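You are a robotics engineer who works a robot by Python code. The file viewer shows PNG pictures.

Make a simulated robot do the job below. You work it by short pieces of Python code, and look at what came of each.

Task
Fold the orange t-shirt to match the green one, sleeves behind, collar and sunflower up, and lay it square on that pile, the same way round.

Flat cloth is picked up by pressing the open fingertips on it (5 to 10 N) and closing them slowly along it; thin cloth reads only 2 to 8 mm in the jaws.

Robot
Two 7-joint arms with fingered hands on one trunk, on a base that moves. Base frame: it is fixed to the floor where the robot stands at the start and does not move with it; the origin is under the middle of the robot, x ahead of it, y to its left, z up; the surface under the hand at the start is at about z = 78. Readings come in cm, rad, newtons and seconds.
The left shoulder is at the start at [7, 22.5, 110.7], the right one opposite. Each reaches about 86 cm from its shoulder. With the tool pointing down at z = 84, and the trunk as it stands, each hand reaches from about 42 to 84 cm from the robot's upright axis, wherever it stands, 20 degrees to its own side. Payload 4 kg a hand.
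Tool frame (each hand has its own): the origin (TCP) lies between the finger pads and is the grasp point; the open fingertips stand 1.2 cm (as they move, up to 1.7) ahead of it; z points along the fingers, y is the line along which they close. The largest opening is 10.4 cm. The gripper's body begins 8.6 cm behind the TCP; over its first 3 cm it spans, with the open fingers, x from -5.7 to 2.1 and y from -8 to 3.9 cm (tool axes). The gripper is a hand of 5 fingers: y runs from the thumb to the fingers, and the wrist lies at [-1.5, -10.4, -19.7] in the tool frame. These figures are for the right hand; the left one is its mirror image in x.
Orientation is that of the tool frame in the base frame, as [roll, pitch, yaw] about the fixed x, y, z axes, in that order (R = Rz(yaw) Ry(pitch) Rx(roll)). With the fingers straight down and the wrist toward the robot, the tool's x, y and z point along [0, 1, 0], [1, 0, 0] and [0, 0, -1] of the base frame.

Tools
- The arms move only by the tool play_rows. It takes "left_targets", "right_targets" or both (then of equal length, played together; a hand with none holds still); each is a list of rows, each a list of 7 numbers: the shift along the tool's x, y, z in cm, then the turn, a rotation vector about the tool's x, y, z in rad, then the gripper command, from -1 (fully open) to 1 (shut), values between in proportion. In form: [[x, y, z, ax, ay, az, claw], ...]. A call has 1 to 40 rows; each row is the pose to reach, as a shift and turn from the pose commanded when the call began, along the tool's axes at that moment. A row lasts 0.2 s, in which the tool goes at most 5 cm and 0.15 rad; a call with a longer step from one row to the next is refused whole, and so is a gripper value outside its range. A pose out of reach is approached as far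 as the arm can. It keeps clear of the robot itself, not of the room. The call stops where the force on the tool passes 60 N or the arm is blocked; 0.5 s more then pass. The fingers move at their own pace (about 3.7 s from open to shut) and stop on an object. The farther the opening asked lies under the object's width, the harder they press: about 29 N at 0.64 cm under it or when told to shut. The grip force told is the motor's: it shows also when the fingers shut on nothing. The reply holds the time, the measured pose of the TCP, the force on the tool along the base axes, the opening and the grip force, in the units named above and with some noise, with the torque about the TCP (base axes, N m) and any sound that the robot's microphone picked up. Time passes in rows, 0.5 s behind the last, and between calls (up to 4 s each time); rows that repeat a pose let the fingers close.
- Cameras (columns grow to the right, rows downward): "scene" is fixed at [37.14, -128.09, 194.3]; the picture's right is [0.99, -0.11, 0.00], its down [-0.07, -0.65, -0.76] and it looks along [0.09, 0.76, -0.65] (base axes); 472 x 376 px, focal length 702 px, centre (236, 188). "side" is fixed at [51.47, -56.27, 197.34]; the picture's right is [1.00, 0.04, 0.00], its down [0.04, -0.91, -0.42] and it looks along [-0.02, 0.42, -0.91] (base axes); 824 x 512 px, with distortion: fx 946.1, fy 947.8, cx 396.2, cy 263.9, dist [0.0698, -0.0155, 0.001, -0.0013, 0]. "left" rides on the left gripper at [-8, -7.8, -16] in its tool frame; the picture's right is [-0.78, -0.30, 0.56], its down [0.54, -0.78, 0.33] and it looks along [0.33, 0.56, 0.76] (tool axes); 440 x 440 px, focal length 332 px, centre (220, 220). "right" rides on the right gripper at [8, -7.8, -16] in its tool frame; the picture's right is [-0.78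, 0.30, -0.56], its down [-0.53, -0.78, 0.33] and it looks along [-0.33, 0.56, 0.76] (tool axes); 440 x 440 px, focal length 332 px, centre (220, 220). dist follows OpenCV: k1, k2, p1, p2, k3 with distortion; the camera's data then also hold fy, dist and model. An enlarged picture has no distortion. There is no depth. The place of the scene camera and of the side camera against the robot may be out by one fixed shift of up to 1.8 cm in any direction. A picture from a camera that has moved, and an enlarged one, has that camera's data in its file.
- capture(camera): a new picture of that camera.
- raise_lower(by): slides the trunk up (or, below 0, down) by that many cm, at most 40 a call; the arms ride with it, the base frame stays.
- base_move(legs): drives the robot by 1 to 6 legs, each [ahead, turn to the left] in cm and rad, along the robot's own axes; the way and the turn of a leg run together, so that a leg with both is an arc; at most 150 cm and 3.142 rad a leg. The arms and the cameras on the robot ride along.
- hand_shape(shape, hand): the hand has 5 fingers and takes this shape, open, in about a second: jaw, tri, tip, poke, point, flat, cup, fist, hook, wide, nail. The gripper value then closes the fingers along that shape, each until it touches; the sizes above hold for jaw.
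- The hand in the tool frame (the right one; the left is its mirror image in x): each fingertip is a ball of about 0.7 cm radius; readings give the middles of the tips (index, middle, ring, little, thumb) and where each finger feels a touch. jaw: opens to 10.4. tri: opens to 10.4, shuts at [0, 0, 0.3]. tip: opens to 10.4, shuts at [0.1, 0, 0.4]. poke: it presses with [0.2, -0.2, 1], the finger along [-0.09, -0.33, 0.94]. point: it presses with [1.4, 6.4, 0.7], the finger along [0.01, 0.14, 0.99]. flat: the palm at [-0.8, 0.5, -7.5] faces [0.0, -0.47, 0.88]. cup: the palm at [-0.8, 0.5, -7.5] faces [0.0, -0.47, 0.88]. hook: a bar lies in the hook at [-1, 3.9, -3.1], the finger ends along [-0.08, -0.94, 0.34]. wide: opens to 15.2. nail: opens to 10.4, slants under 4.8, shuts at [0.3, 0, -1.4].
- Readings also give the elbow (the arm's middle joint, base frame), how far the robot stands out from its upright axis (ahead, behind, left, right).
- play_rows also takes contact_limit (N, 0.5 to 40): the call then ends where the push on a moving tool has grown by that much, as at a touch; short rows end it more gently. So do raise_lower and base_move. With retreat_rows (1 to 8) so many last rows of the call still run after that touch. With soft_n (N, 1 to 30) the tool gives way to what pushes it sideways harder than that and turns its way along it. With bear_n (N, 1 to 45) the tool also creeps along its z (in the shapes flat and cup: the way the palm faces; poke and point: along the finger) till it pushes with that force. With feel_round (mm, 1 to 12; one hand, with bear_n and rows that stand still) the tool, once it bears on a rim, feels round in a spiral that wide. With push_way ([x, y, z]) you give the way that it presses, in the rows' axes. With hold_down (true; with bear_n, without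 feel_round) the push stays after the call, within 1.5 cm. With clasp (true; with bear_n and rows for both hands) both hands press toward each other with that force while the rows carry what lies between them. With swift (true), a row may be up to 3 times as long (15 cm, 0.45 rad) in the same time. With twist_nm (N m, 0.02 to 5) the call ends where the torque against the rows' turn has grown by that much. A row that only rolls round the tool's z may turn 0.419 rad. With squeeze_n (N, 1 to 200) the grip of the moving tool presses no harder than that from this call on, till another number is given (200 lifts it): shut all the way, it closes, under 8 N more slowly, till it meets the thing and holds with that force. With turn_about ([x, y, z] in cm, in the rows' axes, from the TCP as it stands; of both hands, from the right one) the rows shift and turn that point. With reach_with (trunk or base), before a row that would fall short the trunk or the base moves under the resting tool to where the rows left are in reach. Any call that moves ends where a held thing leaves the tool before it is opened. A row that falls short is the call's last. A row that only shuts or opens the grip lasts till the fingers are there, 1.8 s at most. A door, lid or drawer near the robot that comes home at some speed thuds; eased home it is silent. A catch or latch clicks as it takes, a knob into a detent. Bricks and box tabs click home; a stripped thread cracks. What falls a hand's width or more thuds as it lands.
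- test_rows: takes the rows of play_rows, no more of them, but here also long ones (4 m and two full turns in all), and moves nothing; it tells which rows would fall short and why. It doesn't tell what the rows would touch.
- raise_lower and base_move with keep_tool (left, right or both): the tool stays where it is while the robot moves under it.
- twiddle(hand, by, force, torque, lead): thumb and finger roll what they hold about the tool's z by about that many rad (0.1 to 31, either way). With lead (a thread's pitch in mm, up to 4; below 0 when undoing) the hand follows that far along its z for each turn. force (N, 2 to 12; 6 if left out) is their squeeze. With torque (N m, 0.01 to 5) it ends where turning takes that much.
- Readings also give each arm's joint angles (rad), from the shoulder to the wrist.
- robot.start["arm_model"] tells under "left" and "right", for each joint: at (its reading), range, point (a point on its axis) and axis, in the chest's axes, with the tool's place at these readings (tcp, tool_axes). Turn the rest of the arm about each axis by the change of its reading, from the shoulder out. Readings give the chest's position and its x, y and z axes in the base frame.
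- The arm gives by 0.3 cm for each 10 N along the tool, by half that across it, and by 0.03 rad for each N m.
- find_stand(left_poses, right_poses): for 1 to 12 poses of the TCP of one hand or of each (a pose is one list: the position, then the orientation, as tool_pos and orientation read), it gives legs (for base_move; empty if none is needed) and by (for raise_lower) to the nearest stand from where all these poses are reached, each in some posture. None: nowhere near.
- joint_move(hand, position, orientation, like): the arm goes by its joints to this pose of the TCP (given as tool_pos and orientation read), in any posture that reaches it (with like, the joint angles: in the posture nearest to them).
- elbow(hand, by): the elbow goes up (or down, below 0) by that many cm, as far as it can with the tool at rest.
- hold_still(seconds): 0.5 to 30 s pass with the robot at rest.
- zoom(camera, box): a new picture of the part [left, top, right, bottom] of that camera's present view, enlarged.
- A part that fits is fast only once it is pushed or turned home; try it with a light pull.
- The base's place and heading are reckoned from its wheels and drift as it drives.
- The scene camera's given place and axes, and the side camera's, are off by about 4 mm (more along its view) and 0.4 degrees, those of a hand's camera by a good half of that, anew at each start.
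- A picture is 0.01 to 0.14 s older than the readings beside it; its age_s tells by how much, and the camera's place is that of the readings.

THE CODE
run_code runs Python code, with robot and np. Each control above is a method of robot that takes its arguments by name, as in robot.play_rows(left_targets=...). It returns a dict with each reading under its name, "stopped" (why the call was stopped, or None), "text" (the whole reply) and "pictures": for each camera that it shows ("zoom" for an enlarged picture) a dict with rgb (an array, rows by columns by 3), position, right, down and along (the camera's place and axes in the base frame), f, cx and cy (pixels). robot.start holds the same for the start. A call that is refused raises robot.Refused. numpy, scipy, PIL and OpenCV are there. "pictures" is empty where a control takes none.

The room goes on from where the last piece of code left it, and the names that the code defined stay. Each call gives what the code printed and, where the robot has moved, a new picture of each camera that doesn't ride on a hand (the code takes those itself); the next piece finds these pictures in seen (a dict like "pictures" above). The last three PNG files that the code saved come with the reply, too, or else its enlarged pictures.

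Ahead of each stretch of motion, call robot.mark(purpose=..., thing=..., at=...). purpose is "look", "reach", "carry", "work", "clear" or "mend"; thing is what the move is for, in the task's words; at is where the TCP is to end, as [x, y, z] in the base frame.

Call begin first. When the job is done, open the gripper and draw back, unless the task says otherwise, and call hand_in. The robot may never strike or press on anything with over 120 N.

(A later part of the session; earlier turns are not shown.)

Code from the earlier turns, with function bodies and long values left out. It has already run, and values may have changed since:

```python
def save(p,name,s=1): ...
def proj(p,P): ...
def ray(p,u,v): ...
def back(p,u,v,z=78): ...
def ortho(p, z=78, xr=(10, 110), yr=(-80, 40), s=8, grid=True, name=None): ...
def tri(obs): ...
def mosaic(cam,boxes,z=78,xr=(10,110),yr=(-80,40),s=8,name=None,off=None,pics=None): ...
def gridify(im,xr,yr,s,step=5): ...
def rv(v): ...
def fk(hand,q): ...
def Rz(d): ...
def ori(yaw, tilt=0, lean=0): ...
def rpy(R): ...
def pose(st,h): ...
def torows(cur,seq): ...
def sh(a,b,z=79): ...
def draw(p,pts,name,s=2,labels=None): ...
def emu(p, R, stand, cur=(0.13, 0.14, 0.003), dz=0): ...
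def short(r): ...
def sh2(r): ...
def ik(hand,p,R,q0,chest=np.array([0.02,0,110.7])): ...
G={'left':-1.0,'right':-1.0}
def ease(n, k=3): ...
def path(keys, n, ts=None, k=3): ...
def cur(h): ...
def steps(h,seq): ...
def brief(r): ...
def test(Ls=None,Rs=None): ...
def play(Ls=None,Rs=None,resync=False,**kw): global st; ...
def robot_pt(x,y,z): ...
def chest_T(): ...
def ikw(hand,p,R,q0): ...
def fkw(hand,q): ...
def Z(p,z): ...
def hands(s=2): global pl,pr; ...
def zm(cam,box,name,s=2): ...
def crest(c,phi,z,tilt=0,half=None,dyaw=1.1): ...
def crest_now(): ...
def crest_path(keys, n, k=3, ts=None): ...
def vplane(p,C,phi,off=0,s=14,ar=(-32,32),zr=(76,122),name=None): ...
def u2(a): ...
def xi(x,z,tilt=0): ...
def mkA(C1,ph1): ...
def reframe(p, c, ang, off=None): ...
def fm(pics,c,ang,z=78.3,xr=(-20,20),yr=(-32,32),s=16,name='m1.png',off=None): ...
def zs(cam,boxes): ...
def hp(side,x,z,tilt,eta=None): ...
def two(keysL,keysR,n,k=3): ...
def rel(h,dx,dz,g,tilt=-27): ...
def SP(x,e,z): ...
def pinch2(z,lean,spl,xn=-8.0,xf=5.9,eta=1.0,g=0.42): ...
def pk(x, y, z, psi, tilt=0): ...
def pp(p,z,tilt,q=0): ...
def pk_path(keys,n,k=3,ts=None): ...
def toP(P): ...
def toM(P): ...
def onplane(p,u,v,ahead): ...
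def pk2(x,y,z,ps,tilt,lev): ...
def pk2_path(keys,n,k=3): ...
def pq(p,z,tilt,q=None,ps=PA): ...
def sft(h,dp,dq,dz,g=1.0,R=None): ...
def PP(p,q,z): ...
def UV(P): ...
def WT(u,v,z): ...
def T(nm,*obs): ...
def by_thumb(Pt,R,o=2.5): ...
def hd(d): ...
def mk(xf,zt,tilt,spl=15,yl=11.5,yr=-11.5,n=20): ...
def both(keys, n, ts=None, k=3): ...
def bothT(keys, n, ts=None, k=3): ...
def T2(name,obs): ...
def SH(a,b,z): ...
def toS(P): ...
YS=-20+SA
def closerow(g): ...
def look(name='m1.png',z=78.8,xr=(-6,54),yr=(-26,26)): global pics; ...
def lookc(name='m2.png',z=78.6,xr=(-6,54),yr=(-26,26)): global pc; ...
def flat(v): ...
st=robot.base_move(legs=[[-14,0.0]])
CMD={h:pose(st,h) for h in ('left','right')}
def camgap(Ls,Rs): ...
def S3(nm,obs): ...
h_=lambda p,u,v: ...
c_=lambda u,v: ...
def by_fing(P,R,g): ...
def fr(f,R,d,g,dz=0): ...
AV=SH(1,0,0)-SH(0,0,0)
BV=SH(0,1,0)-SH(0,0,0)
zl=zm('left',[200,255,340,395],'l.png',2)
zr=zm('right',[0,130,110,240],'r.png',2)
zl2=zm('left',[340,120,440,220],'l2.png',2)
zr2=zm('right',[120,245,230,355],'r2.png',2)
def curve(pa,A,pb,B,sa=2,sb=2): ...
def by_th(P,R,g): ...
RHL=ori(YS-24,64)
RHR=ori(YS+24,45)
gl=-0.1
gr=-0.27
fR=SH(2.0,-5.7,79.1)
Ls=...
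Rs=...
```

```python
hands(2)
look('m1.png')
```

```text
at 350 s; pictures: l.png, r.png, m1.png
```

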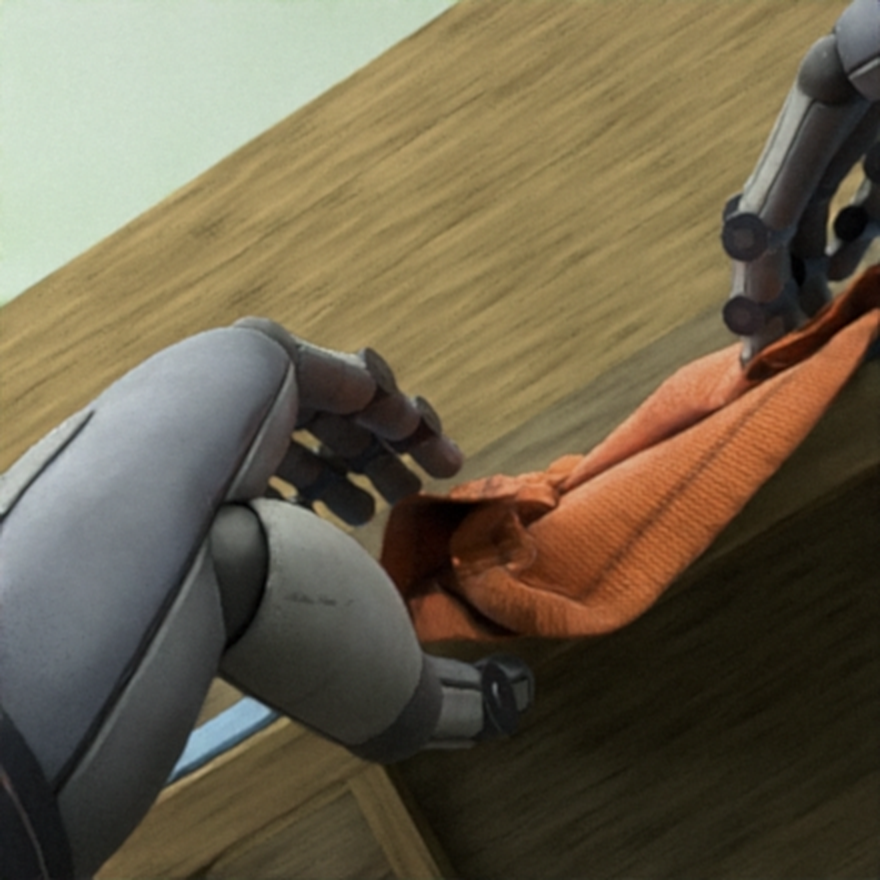

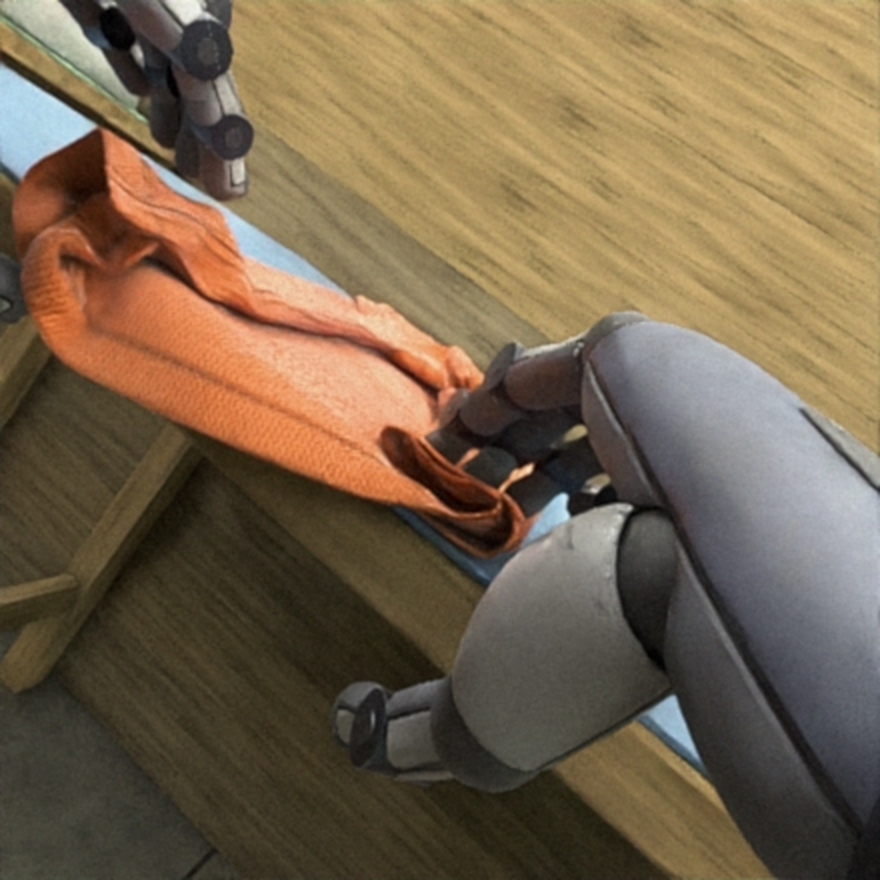

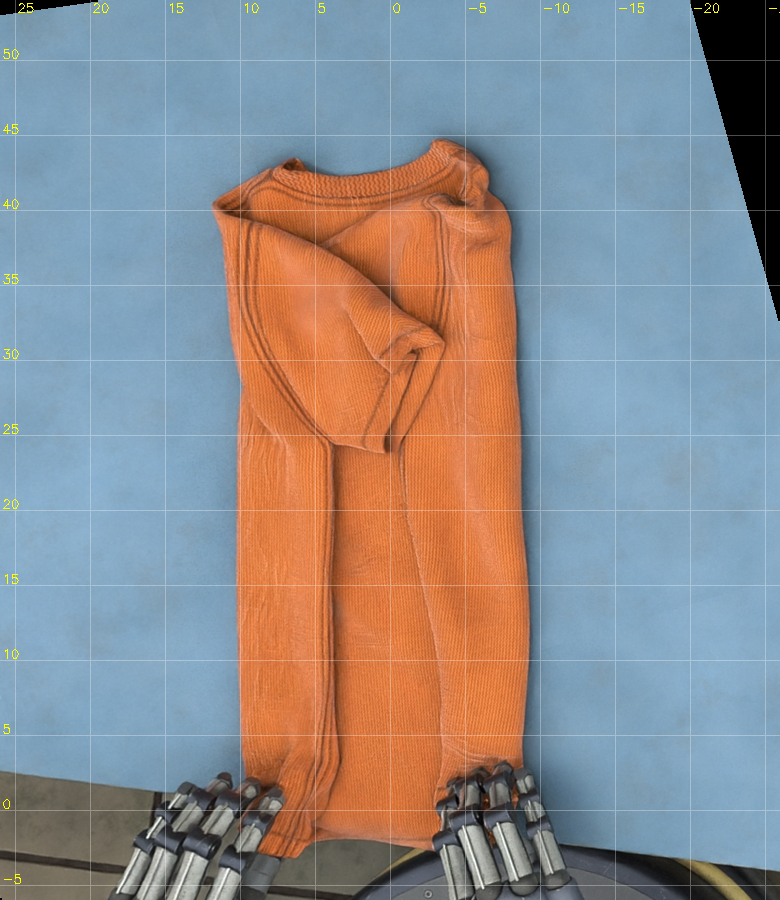

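```python
z1=zm('left',[140,200,320,380],'z1.png',2)
z2=zm('right',[0,40,160,200],'z2.png',2)
def tips(h):
    p,R=pose(st,h); return [np.r_[toS(p+R@np.array(t)),round((p+R@np.array(t))[2],1)] for t in st[h+'_fingertips']]
for h in ('left','right'): print(h,np.array(tips(h)))
p0,R0_=CMD['left']
th0=p0+R0_@np.array([0,-(10.37*(1-G['left'])/4+0.75),0.28]); print(toS(th0),th0[2])
```

```text
left [[ 1.6  5.8 82. ]
 [ 2.3  7.3 81.9]
 [ 2.7  8.9 82.1]
 [ 2.4 10.7 82.9]
 [-1.2  7.6 75.5]]
right [[  1.7  -5.2  79.3]
 [  2.4  -6.7  79.4]
 [  2.9  -8.2  79.6]
 [  2.7 -10.   80.7]
 [ -3.3  -8.1  73.6]]
[-1.   7.6] 75.5
at 355 s; pictures: z1.png, z2.png
```

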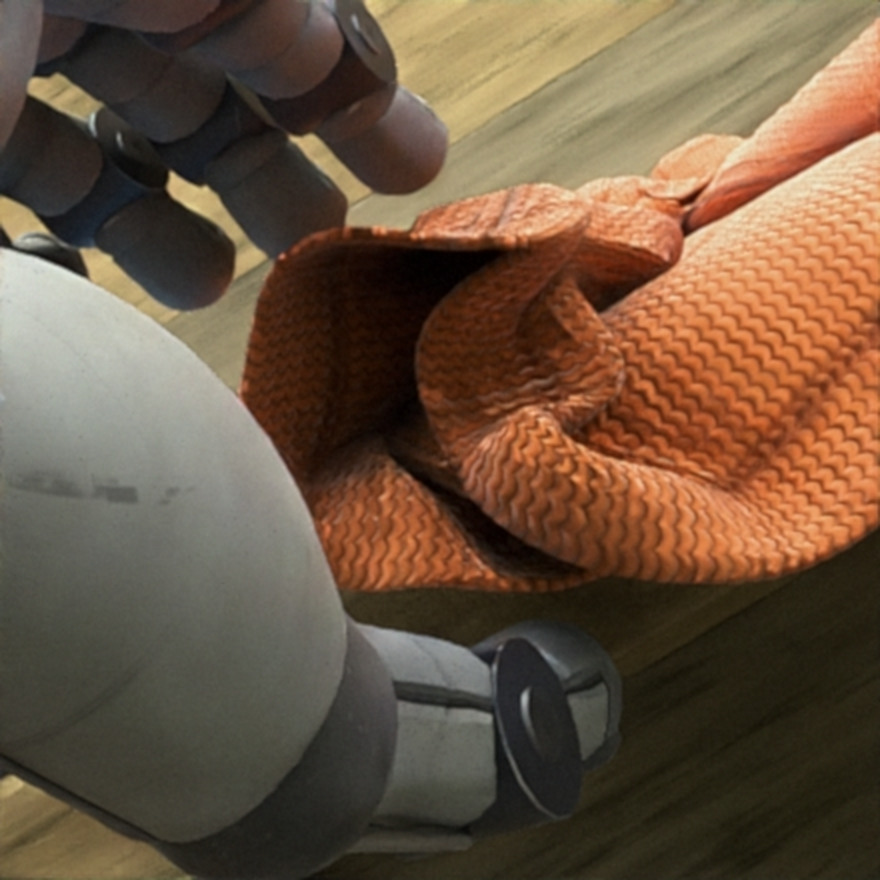

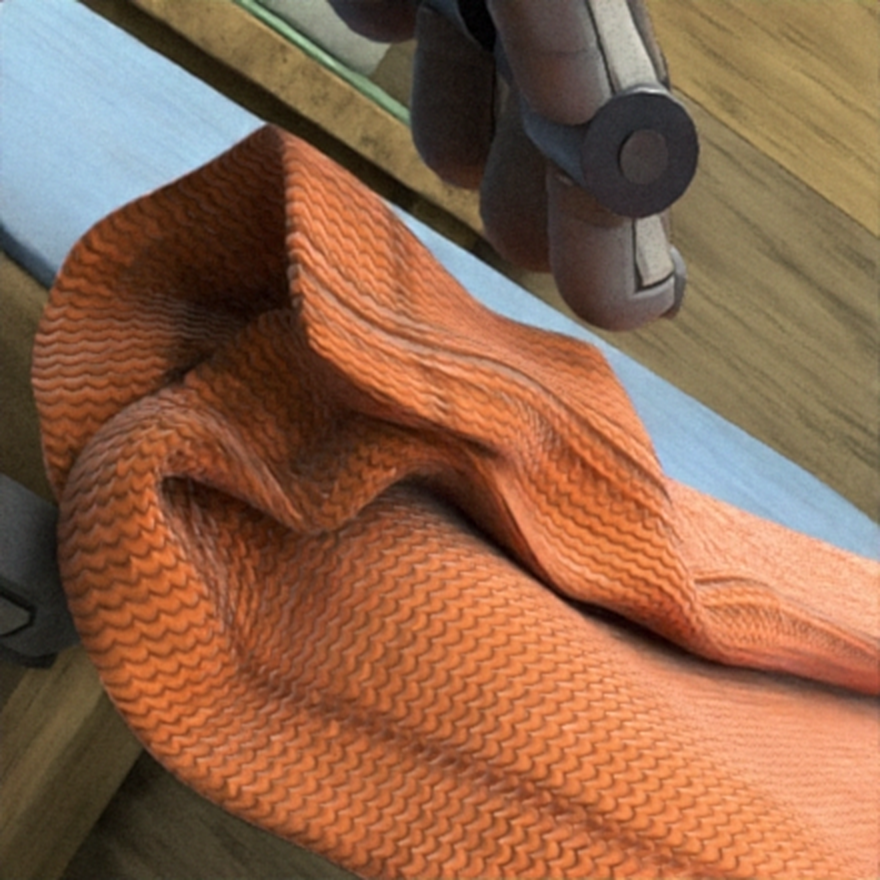

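```python
n=11
Ls=[]
for i in range(n):
    f=min(1,(i+1)/(n-1)); g=-0.1+1.1*f
    P=SH(-1.1,7.6-1.0*f,75.5+2.8*f)
    Ls.append((by_th(P,RHL,g),RHL,g))
print(toS(Ls[-1][0]),Ls[-1][0][2])
if test(Ls):
    robot.mark(purpose='reach',thing='left hem corner of the orange t-shirt',at=list(map(float,Ls[-1][0])))
    play(Ls)
    z1=zm('left',[140,180,320,360],'z1.png',2)
    z2=zm('right',[0,40,200,240],'z2.png',2)
    print(np.array(tips('left')))
```

```text
[-1.   6.6] 79.09683945582532
L steps (np.float64(0.22), 0.0)
ok
{'stopped': None, 'time_s': 361.7, 'left_tool_pos': [33.74, 4.71, 79.17], 'left_force': [2.0, 0.5, -0.9], 'left_opening': 0.0, 'left_gripper_force': 8.1, 'right_tool_pos': [30.91, -8.5, 76.78], 'right_force': [-0.2, -1.4, 3.0], 'right_opening': 6.5, 'right_gripper_force': 0.1}
wall 43.7
[[-0.7  5.6 79.4]
 [-0.1  7.3 79.4]
 [ 0.1  9.1 79.1]
 [-0.3 10.9 79.9]
 [-1.2  6.6 78. ]]
at 362 s; pictures: scene, side, z1.png, z2.png
```

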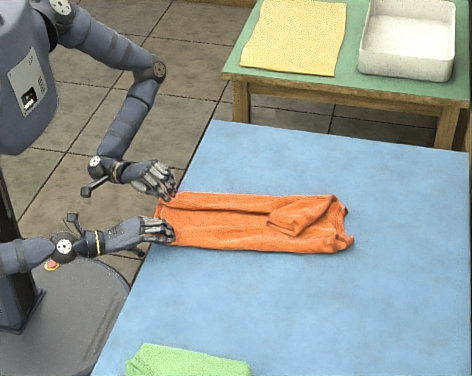

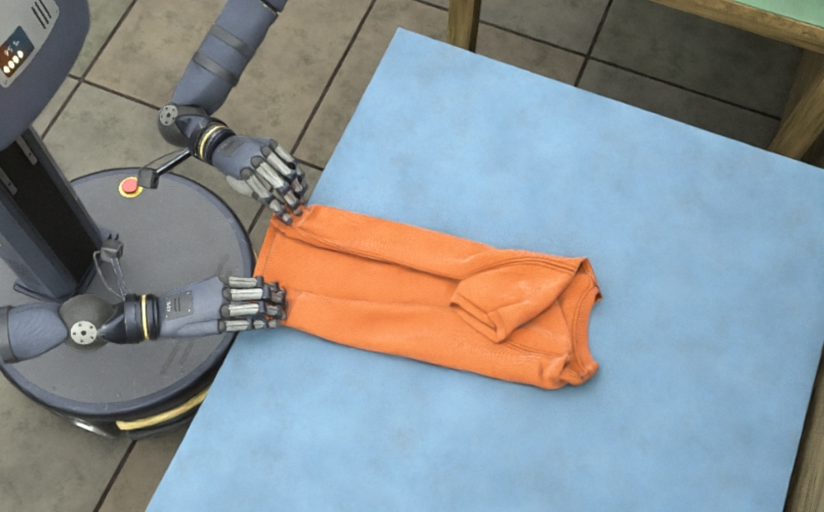

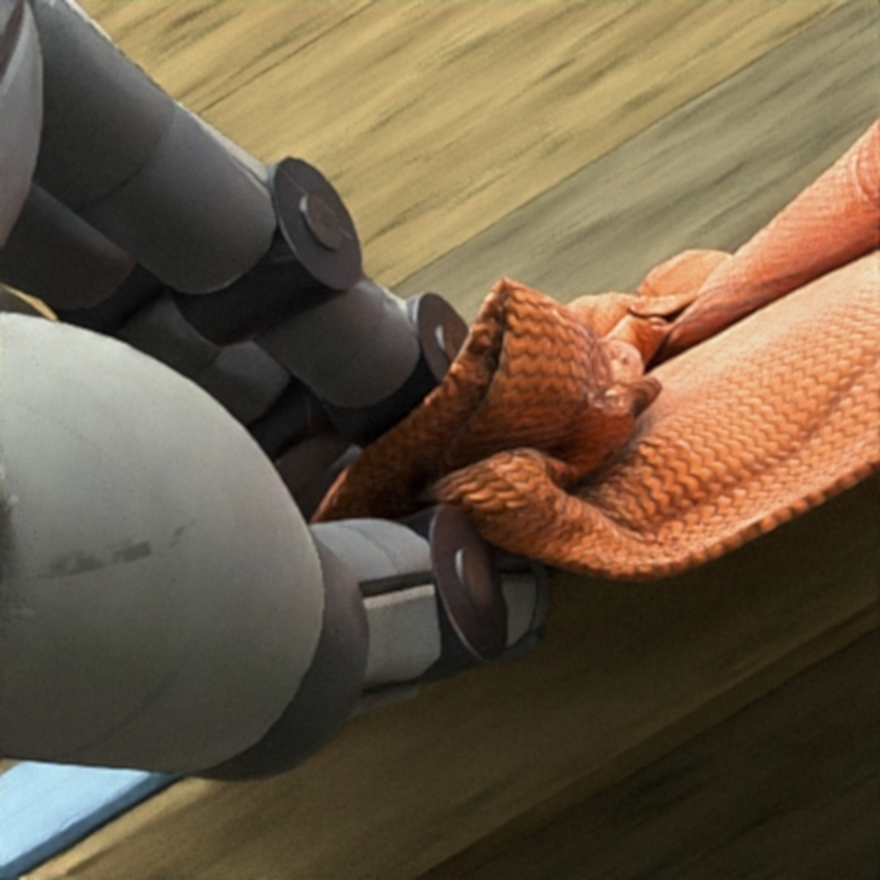

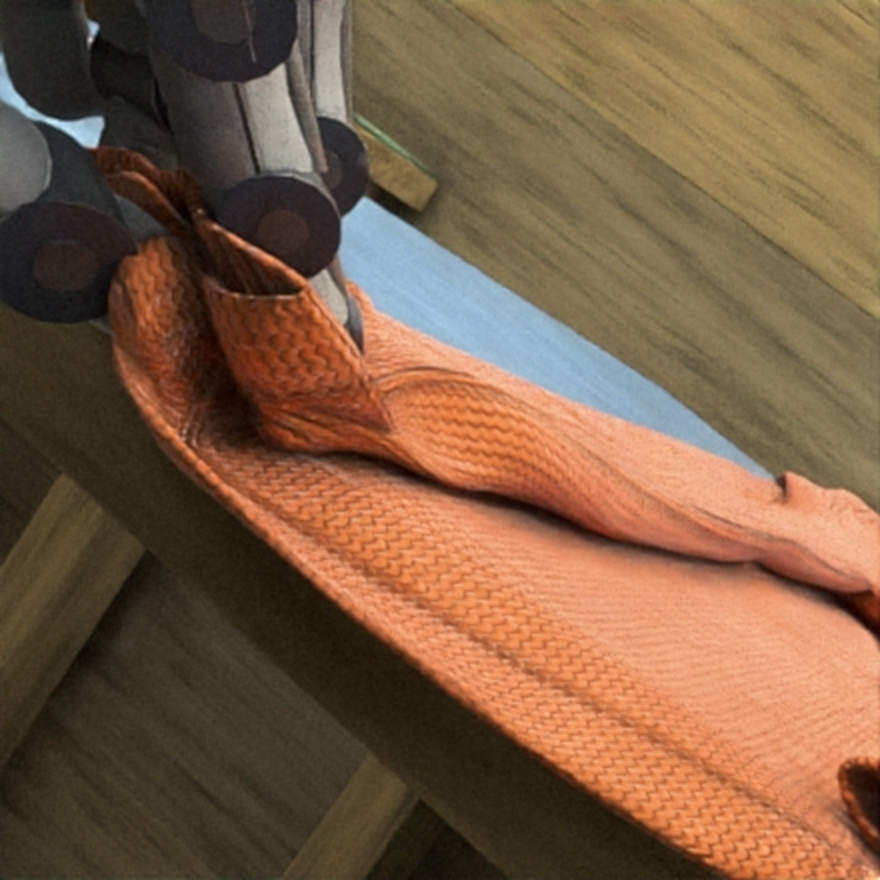

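```python
pL,_=CMD['left']; pR,_=CMD['right']
Ls=path([(pL,RHL,1),(pL-3.3*AV+[0,0,1.0],RHL,1)],7,k=2)
Rs=path([(pR,RHR,G['right']),(pR-3.3*AV+[0,0,-0.1],RHR,G['right'])],7,k=2)
print(camgap(Ls,Rs))
if test(Ls,Rs):
    robot.mark(purpose='work',thing='hem of the orange t-shirt (draw it over the table edge)',at=list(map(float,Rs[-1][0])))
    play(Ls,Rs)
    print(np.array(tips('right')))
    z1=zm('right',[120,170,340,390],'z1.png',2)
    z2=zm('left',[240,80,440,280],'z2.png',2)
    look('m1.png')
```

```text
13.662640331688173
L steps (np.float64(0.69), 0.0)
R steps (np.float64(0.66), 0.0)
ok
{'stopped': None, 'time_s': 368.7, 'left_tool_pos': [30.51, 5.46, 80.15], 'left_force': [2.5, -0.3, -0.7], 'left_opening': 0.0, 'left_gripper_force': 29.4, 'right_tool_pos': [27.74, -7.73, 76.68], 'right_force': [1.9, -0.1, 6.0], 'right_opening': 6.42, 'right_gripper_force': 0.1}
wall 35.9
[[ -1.7  -5.2  79.2]
 [ -0.9  -6.6  79.2]
 [ -0.4  -8.2  79.5]
 [ -0.5 -10.   80.6]
 [ -6.5  -8.   73.5]]
at 370 s; pictures: scene, side, z1.png, z2.png, m1.png
```

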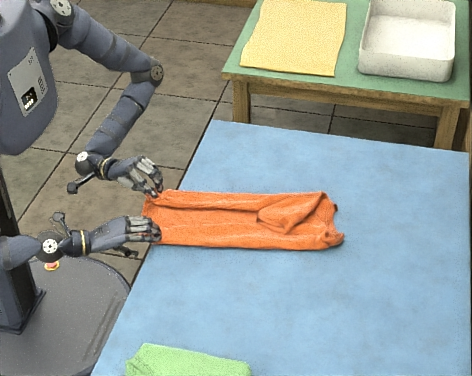

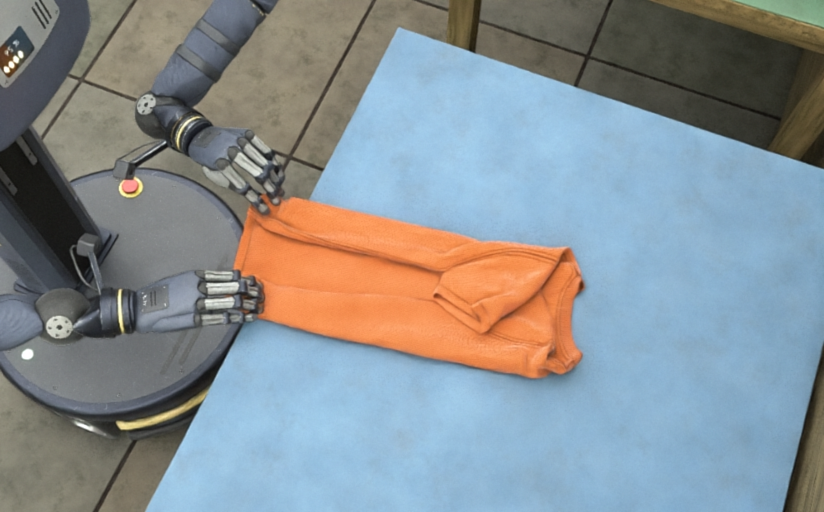

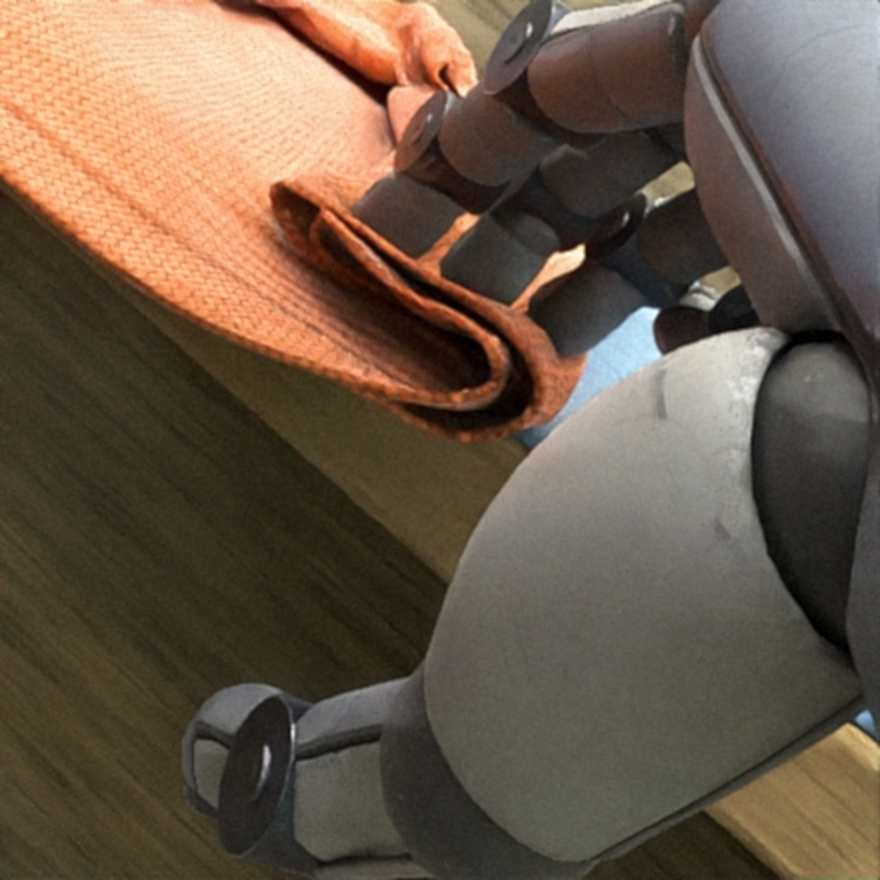

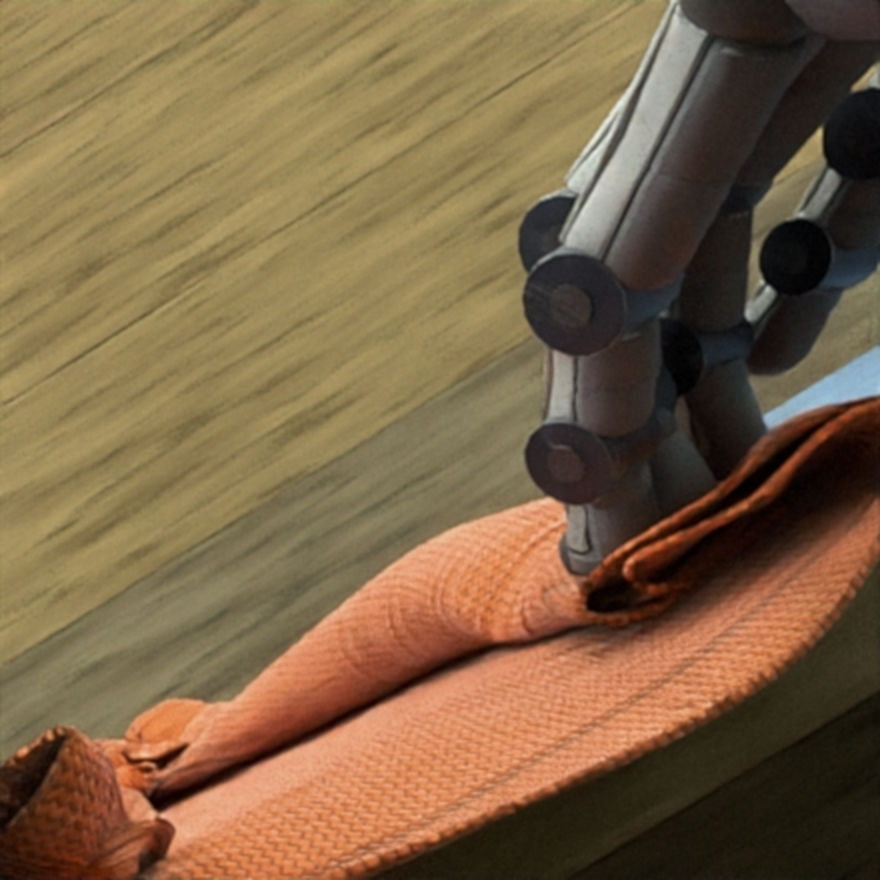

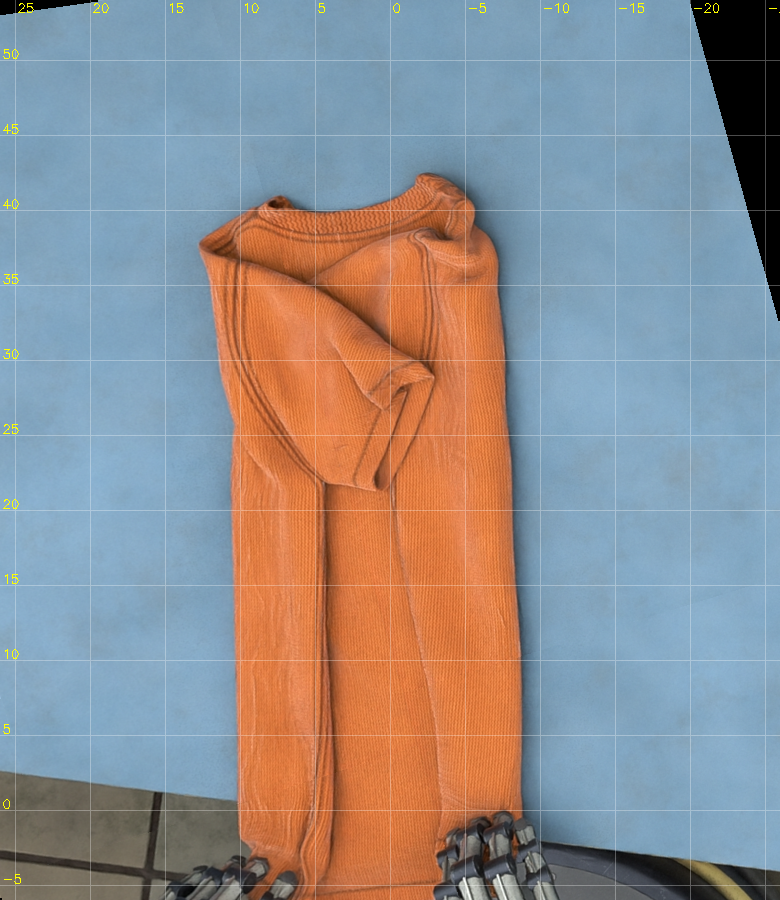

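```python
z3=zm('left',[340,100,440,200],'z3.png',2)
z4=zm('side',[200,240,300,340],'z4.png',2)
z5=zm('scene',[120,205,180,265],'z5.png',2)
print(z3['rgb'].shape,z4['rgb'].shape,z5['rgb'].shape)
```

```text
(440, 440, 3) (511, 824, 3) (376, 472, 3)
at 376 s; pictures: z3.png, z4.png, z5.png
```

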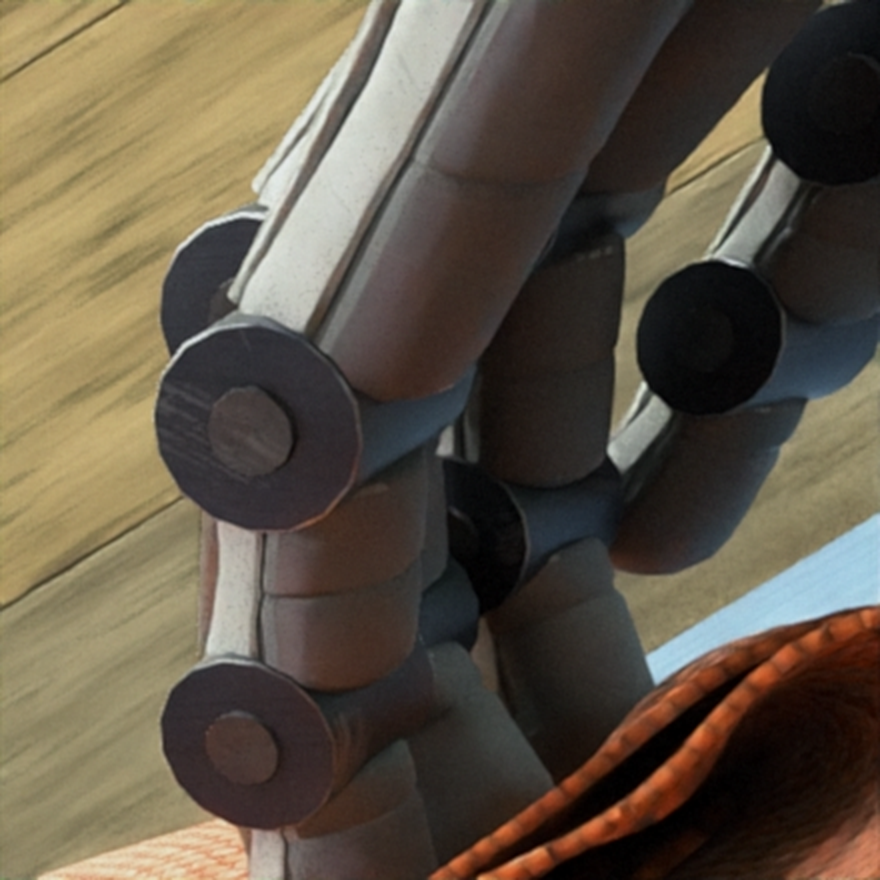

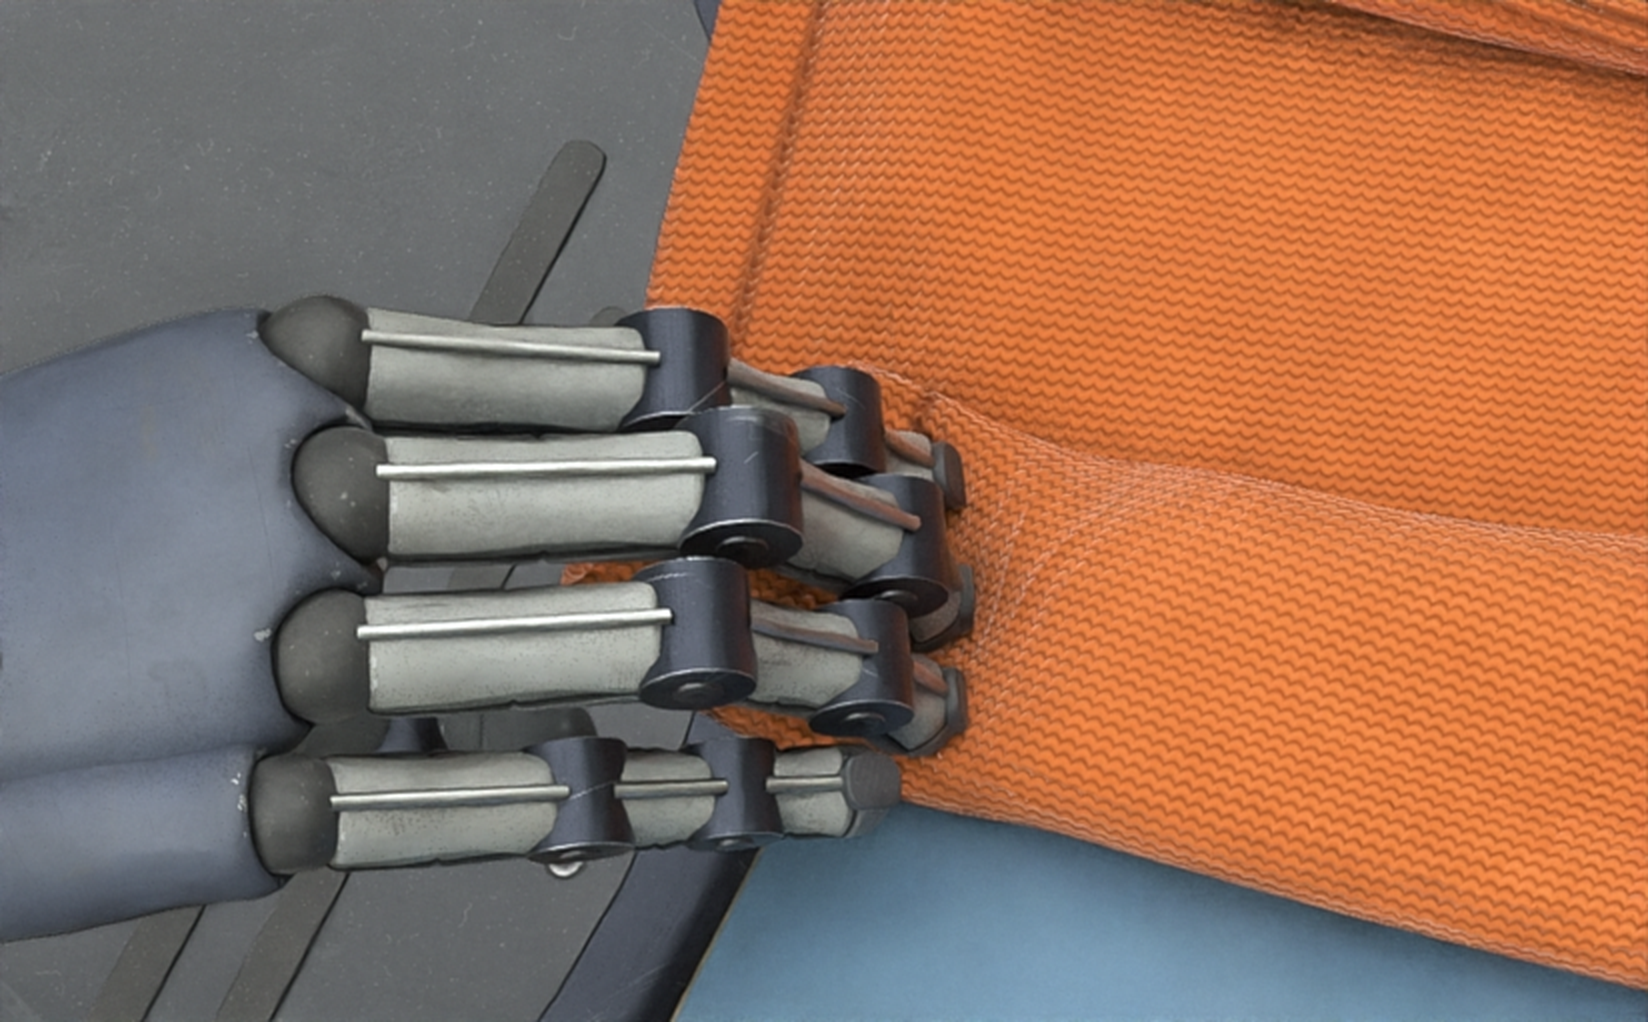

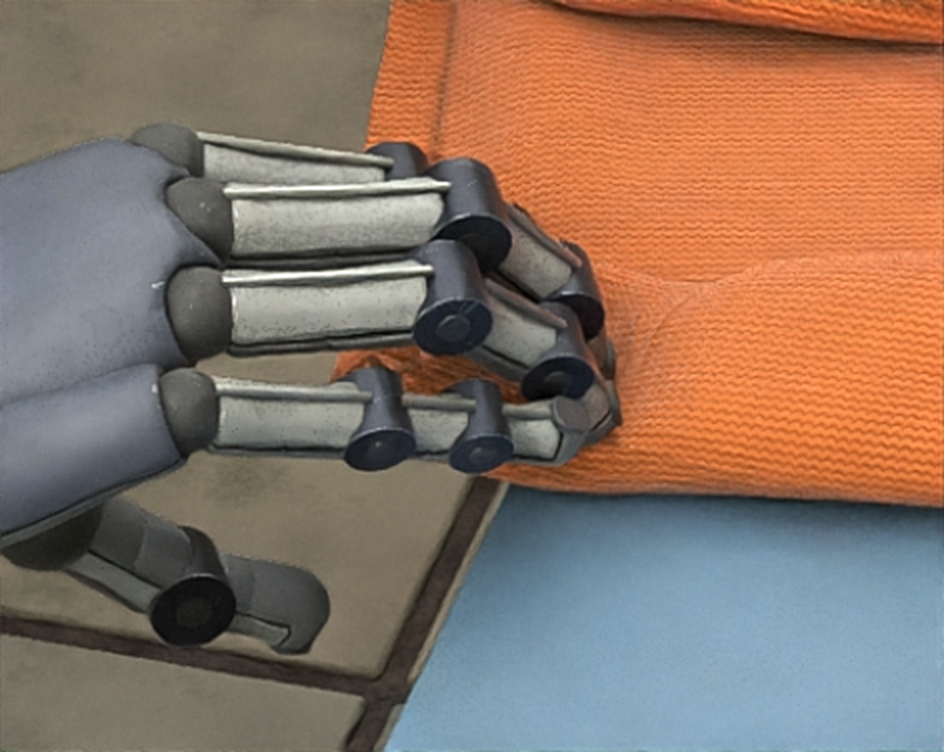

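```python
print(toS(back(z4,565/2,575/2,78.8)), toS(back(z4,650/2,290/2,78.8)), toS(back(z4,760/2,850/2,78)))
pR,RR=CMD['right']; g0=G['right']
f0=pR+RR@np.array([0,10.37*(1-g0)/4+0.68,0.4]); print(toS(f0),f0[2])
f1=f0-1.3*AV+[0,0,0.1]
n=13; Rs=[]
for i in range(n):
    s=min(1,(i+1)/6); s=s*s*(3-2*s)
    g=g0+(1-g0)*min(1,(i+1)/(n-1))
    R=ori(YS+24,45+21*s)
    Rs.append((by_fing(f0+(f1-f0)*s,R,g),R,g))
for p,R,g in Rs:
    th=p+R@np.array([0,-(10.37*(1-g)/4+0.75),0.28]); print(toS(th),round(th[2],1),end=' | ')
Ls=[(CMD['left'][0],CMD['left'][1],1)]*n
print(camgap(Ls,Rs)); test(None,Rs)
```

```text
[-5.8 -7. ] [-6.2 -2.8] [-2.3 -9.7]
[-1.3 -5.7] 79.0
[-6.2 -7.8] 73.7 | [-5.7 -7.5] 73.8 | [-5.3 -7.2] 73.9 | [-5.  -6.9] 74.1 | [-4.7 -6.7] 74.4 | [-4.5 -6.5] 74.8 | [-4.3 -6.4] 75.3 | [-4.  -6.3] 75.8 | [-3.8 -6.3] 76.3 | [-3.6 -6.2] 76.8 | [-3.4 -6.1] 77.3 | [-3.2 -6. ] 77.8 | [-3.2 -6. ] 77.8 | 12.97164470290301
R steps (np.float64(0.27), 0.088)
ok
at 380 s; pictures: scene, side
```

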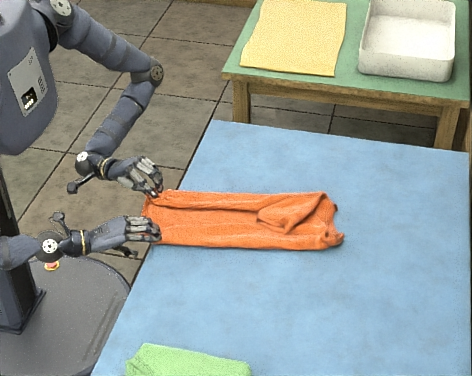

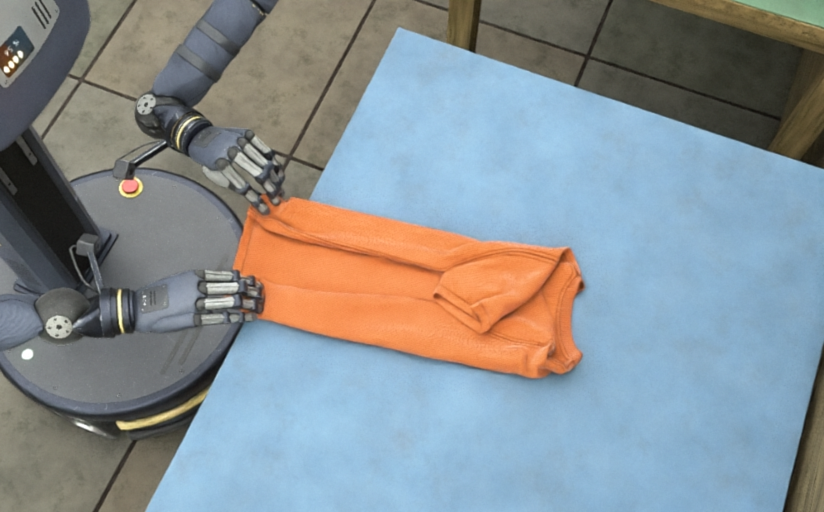

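```python
f1=f0-1.3*AV+[0,0,0.3]-0.2*BV
n=13; Rs=[]
for i in range(n):
    s=min(1,(i+1)/6); s=s*s*(3-2*s)
    g=g0+(1-g0)*min(1,(i+1)/(n-1))
    R=ori(YS+24,45+19*s)
    Rs.append((by_fing(f0+(f1-f0)*s,R,g),R,g))
if test(None,Rs):
    robot.mark(purpose='reach',thing='right hem corner of the orange t-shirt',at=list(map(float,Rs[-1][0])))
    play(None,Rs)
    print(np.array(tips('right')))
    z1=zm('right',[120,170,340,390],'z1.png',2)
    z2=zm('left',[240,80,440,280],'z2.png',2)
    look('m1.png',xr=(-10,50))
```

```text
R steps (np.float64(0.27), 0.08)
ok
{'stopped': None, 'time_s': 383.3, 'left_tool_pos': [30.52, 5.47, 80.16], 'left_force': [2.7, -0.6, -0.7], 'left_opening': 0.0, 'left_gripper_force': 28.5, 'right_tool_pos': [28.79, -7.12, 79.03], 'right_force': [1.2, -1.1, 3.5], 'right_opening': 0.0, 'right_gripper_force': 29.2}
wall 53.8
[[ -3.1  -5.2  79.2]
 [ -2.1  -6.9  79.4]
 [ -2.1  -8.6  79.2]
 [ -2.4 -10.4  79.8]
 [ -3.4  -6.2  77.7]]
at 385 s; pictures: scene, side, z1.png, z2.png, m1.png
```

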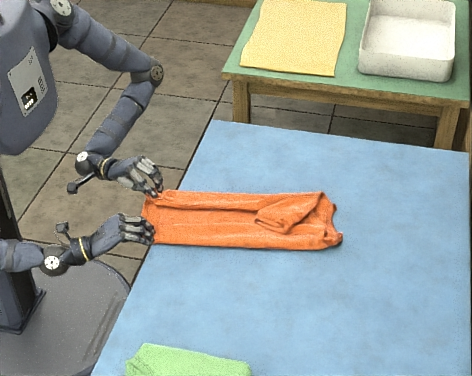

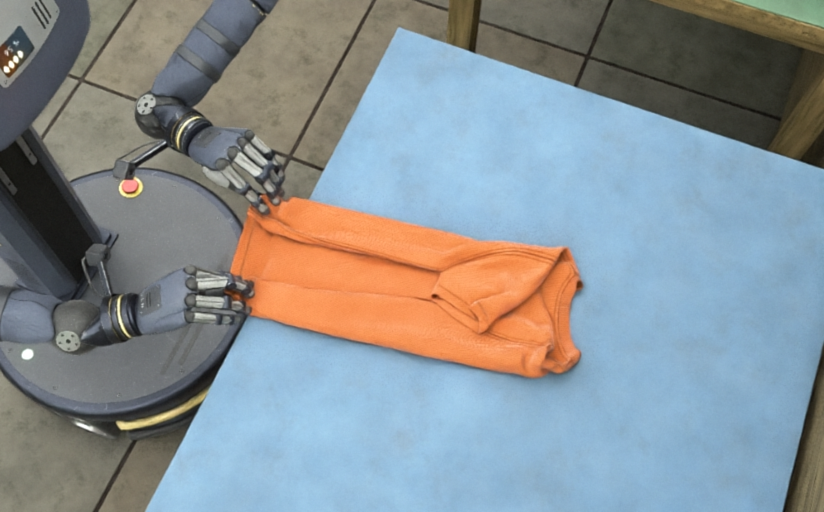

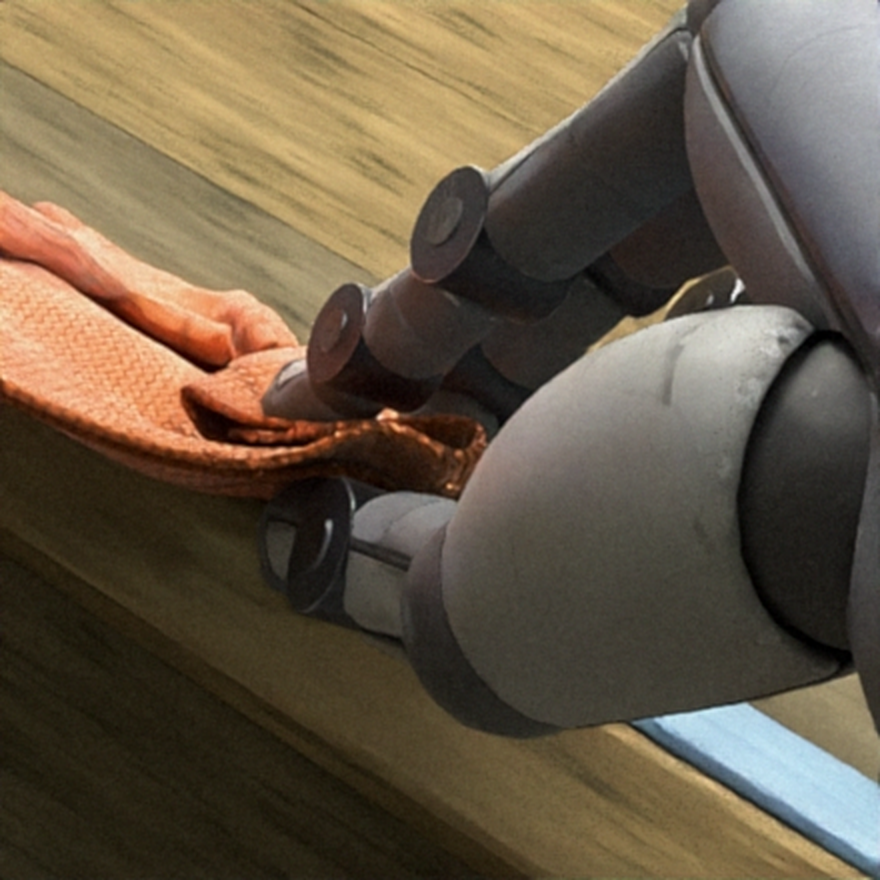

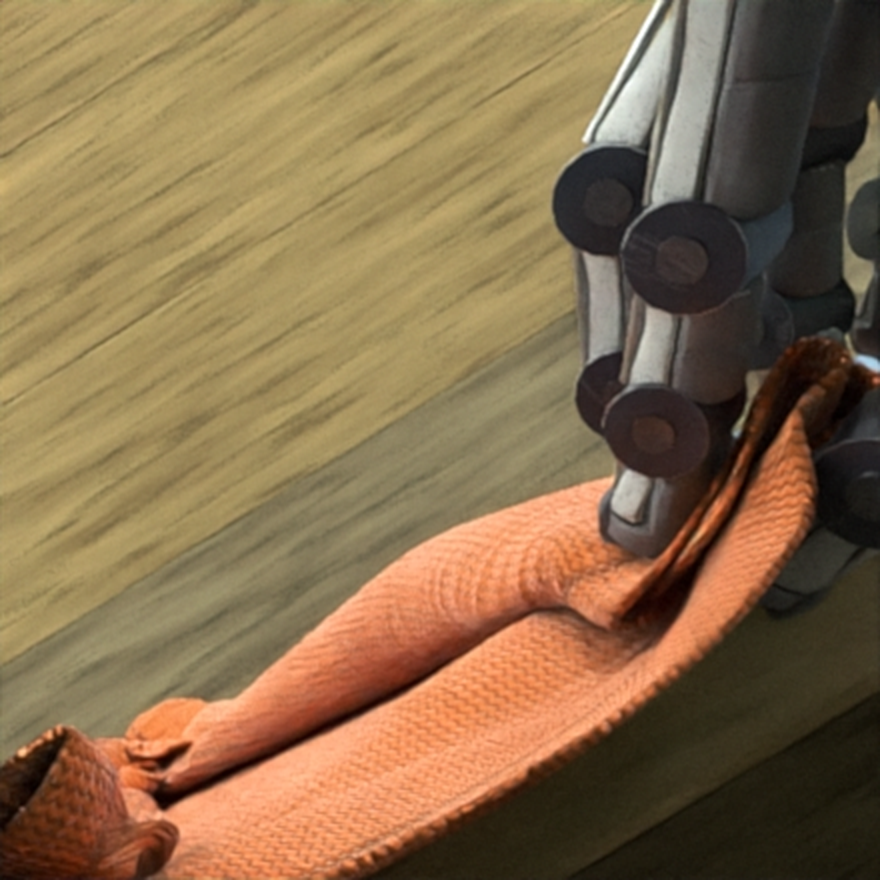

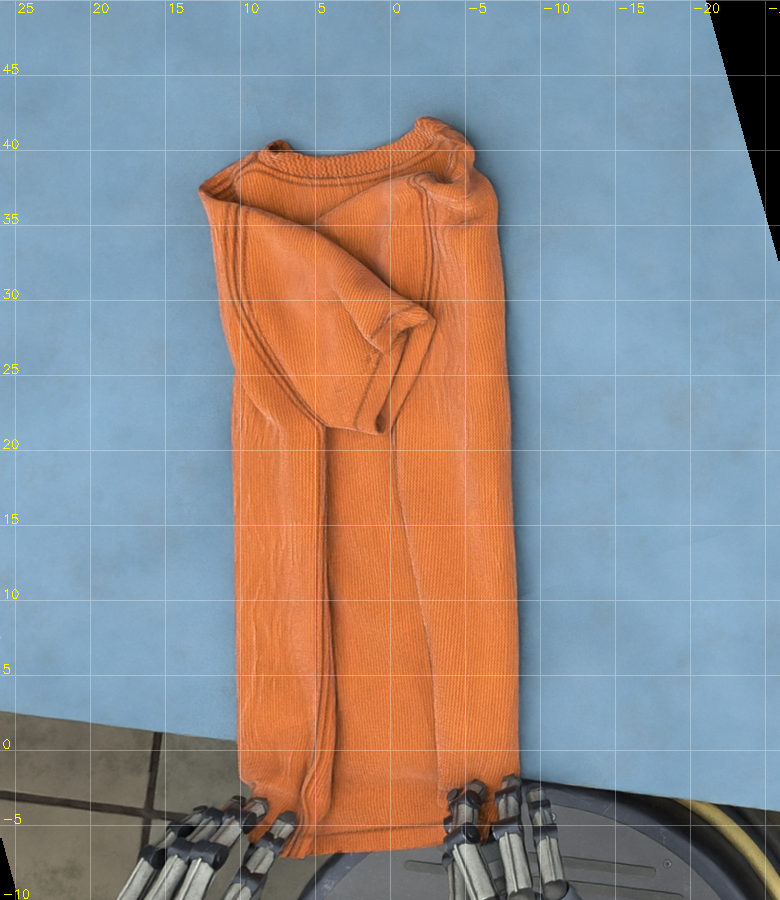

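```python
print(UV(SH(0,0,0)),UV(SH(36,2.5,0)),UV(SH(40,2.7,0)), UV(PP(0,0,0)), UV(PP(-22,0,0)))
print({h:(toS(CMD[h][0]),CMD[h][0][2]) for h in CMD})
print(st['text'][-1500:])
```

```text
[32.   9.6] [67.4 16.5] [71.4 17.2] [ 61.5 -39. ] [ 39.5 -39.4]
{'left': (array([-4.3,  6.6]), np.float64(80.09683945582532)), 'right': (array([-3.2, -6.2]), np.float64(78.8641685072322))}
time_s: 383.3
left_tool_pos: [30.52, 5.47, 80.16]
left_orientation: [2.028, 0.001, 0.926]
left_force: [2.7, -0.6, -0.7]
left_torque: [0.07, -0.03, 0.12]
left_opening: 0.0
left_gripper_force: 28.5
left_shape: jaw
left_fingertips: [[-0.69, 0.37, 0.45], [1.38, 0.46, 0.44], [2.79, 0.0, -0.04], [4.32, 0.2, -1.27], [0.45, -0.53, 0.24]]
left_joint angles: [0.695, 0.539, -2.073, 1.967, -1.333, -1.651, 1.92]
left_elbow: [30.5, 43.0, 92.0]
right_tool_pos: [28.79, -7.12, 79.03]
right_orientation: [2.023, 0.005, 1.767]
right_force: [1.2, -1.1, 3.5]
right_torque: [0.05, 0.08, 0.19]
right_opening: 0.0
right_gripper_force: 29.2
right_shape: jaw
right_fingertips: [[0.76, 0.38, 0.47], [-1.26, 0.65, 0.5], [-2.79, 0.14, 0.03], [-4.31, 0.25, -1.16], [-0.02, -1.29, 0.43]]
right_joint angles: [-0.506, 0.23, -0.176, 1.923, -0.559, 0.483, 0.668]
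right_elbow: [-22.7, -9.6, 86.0]
right joints allow a turn about the tool's z of: [0.698, -3.316]
trunk travel left (down, up): [-64.6, 29.4]
robot x, y, heading: [-6.14, 16.14, -0.352]
stands out: [43.0, 27.0, 45.0, 36.0]
chest position: [-6.03, 15.96, 115.1]
chest axes: [[0.9393, -0.343, 0.0003], [0.343, 0.9393, -0.0001], [-0.0003, 0.0002, 1.0]]
at 385 s; pictures: none, as the robot has not moved
```

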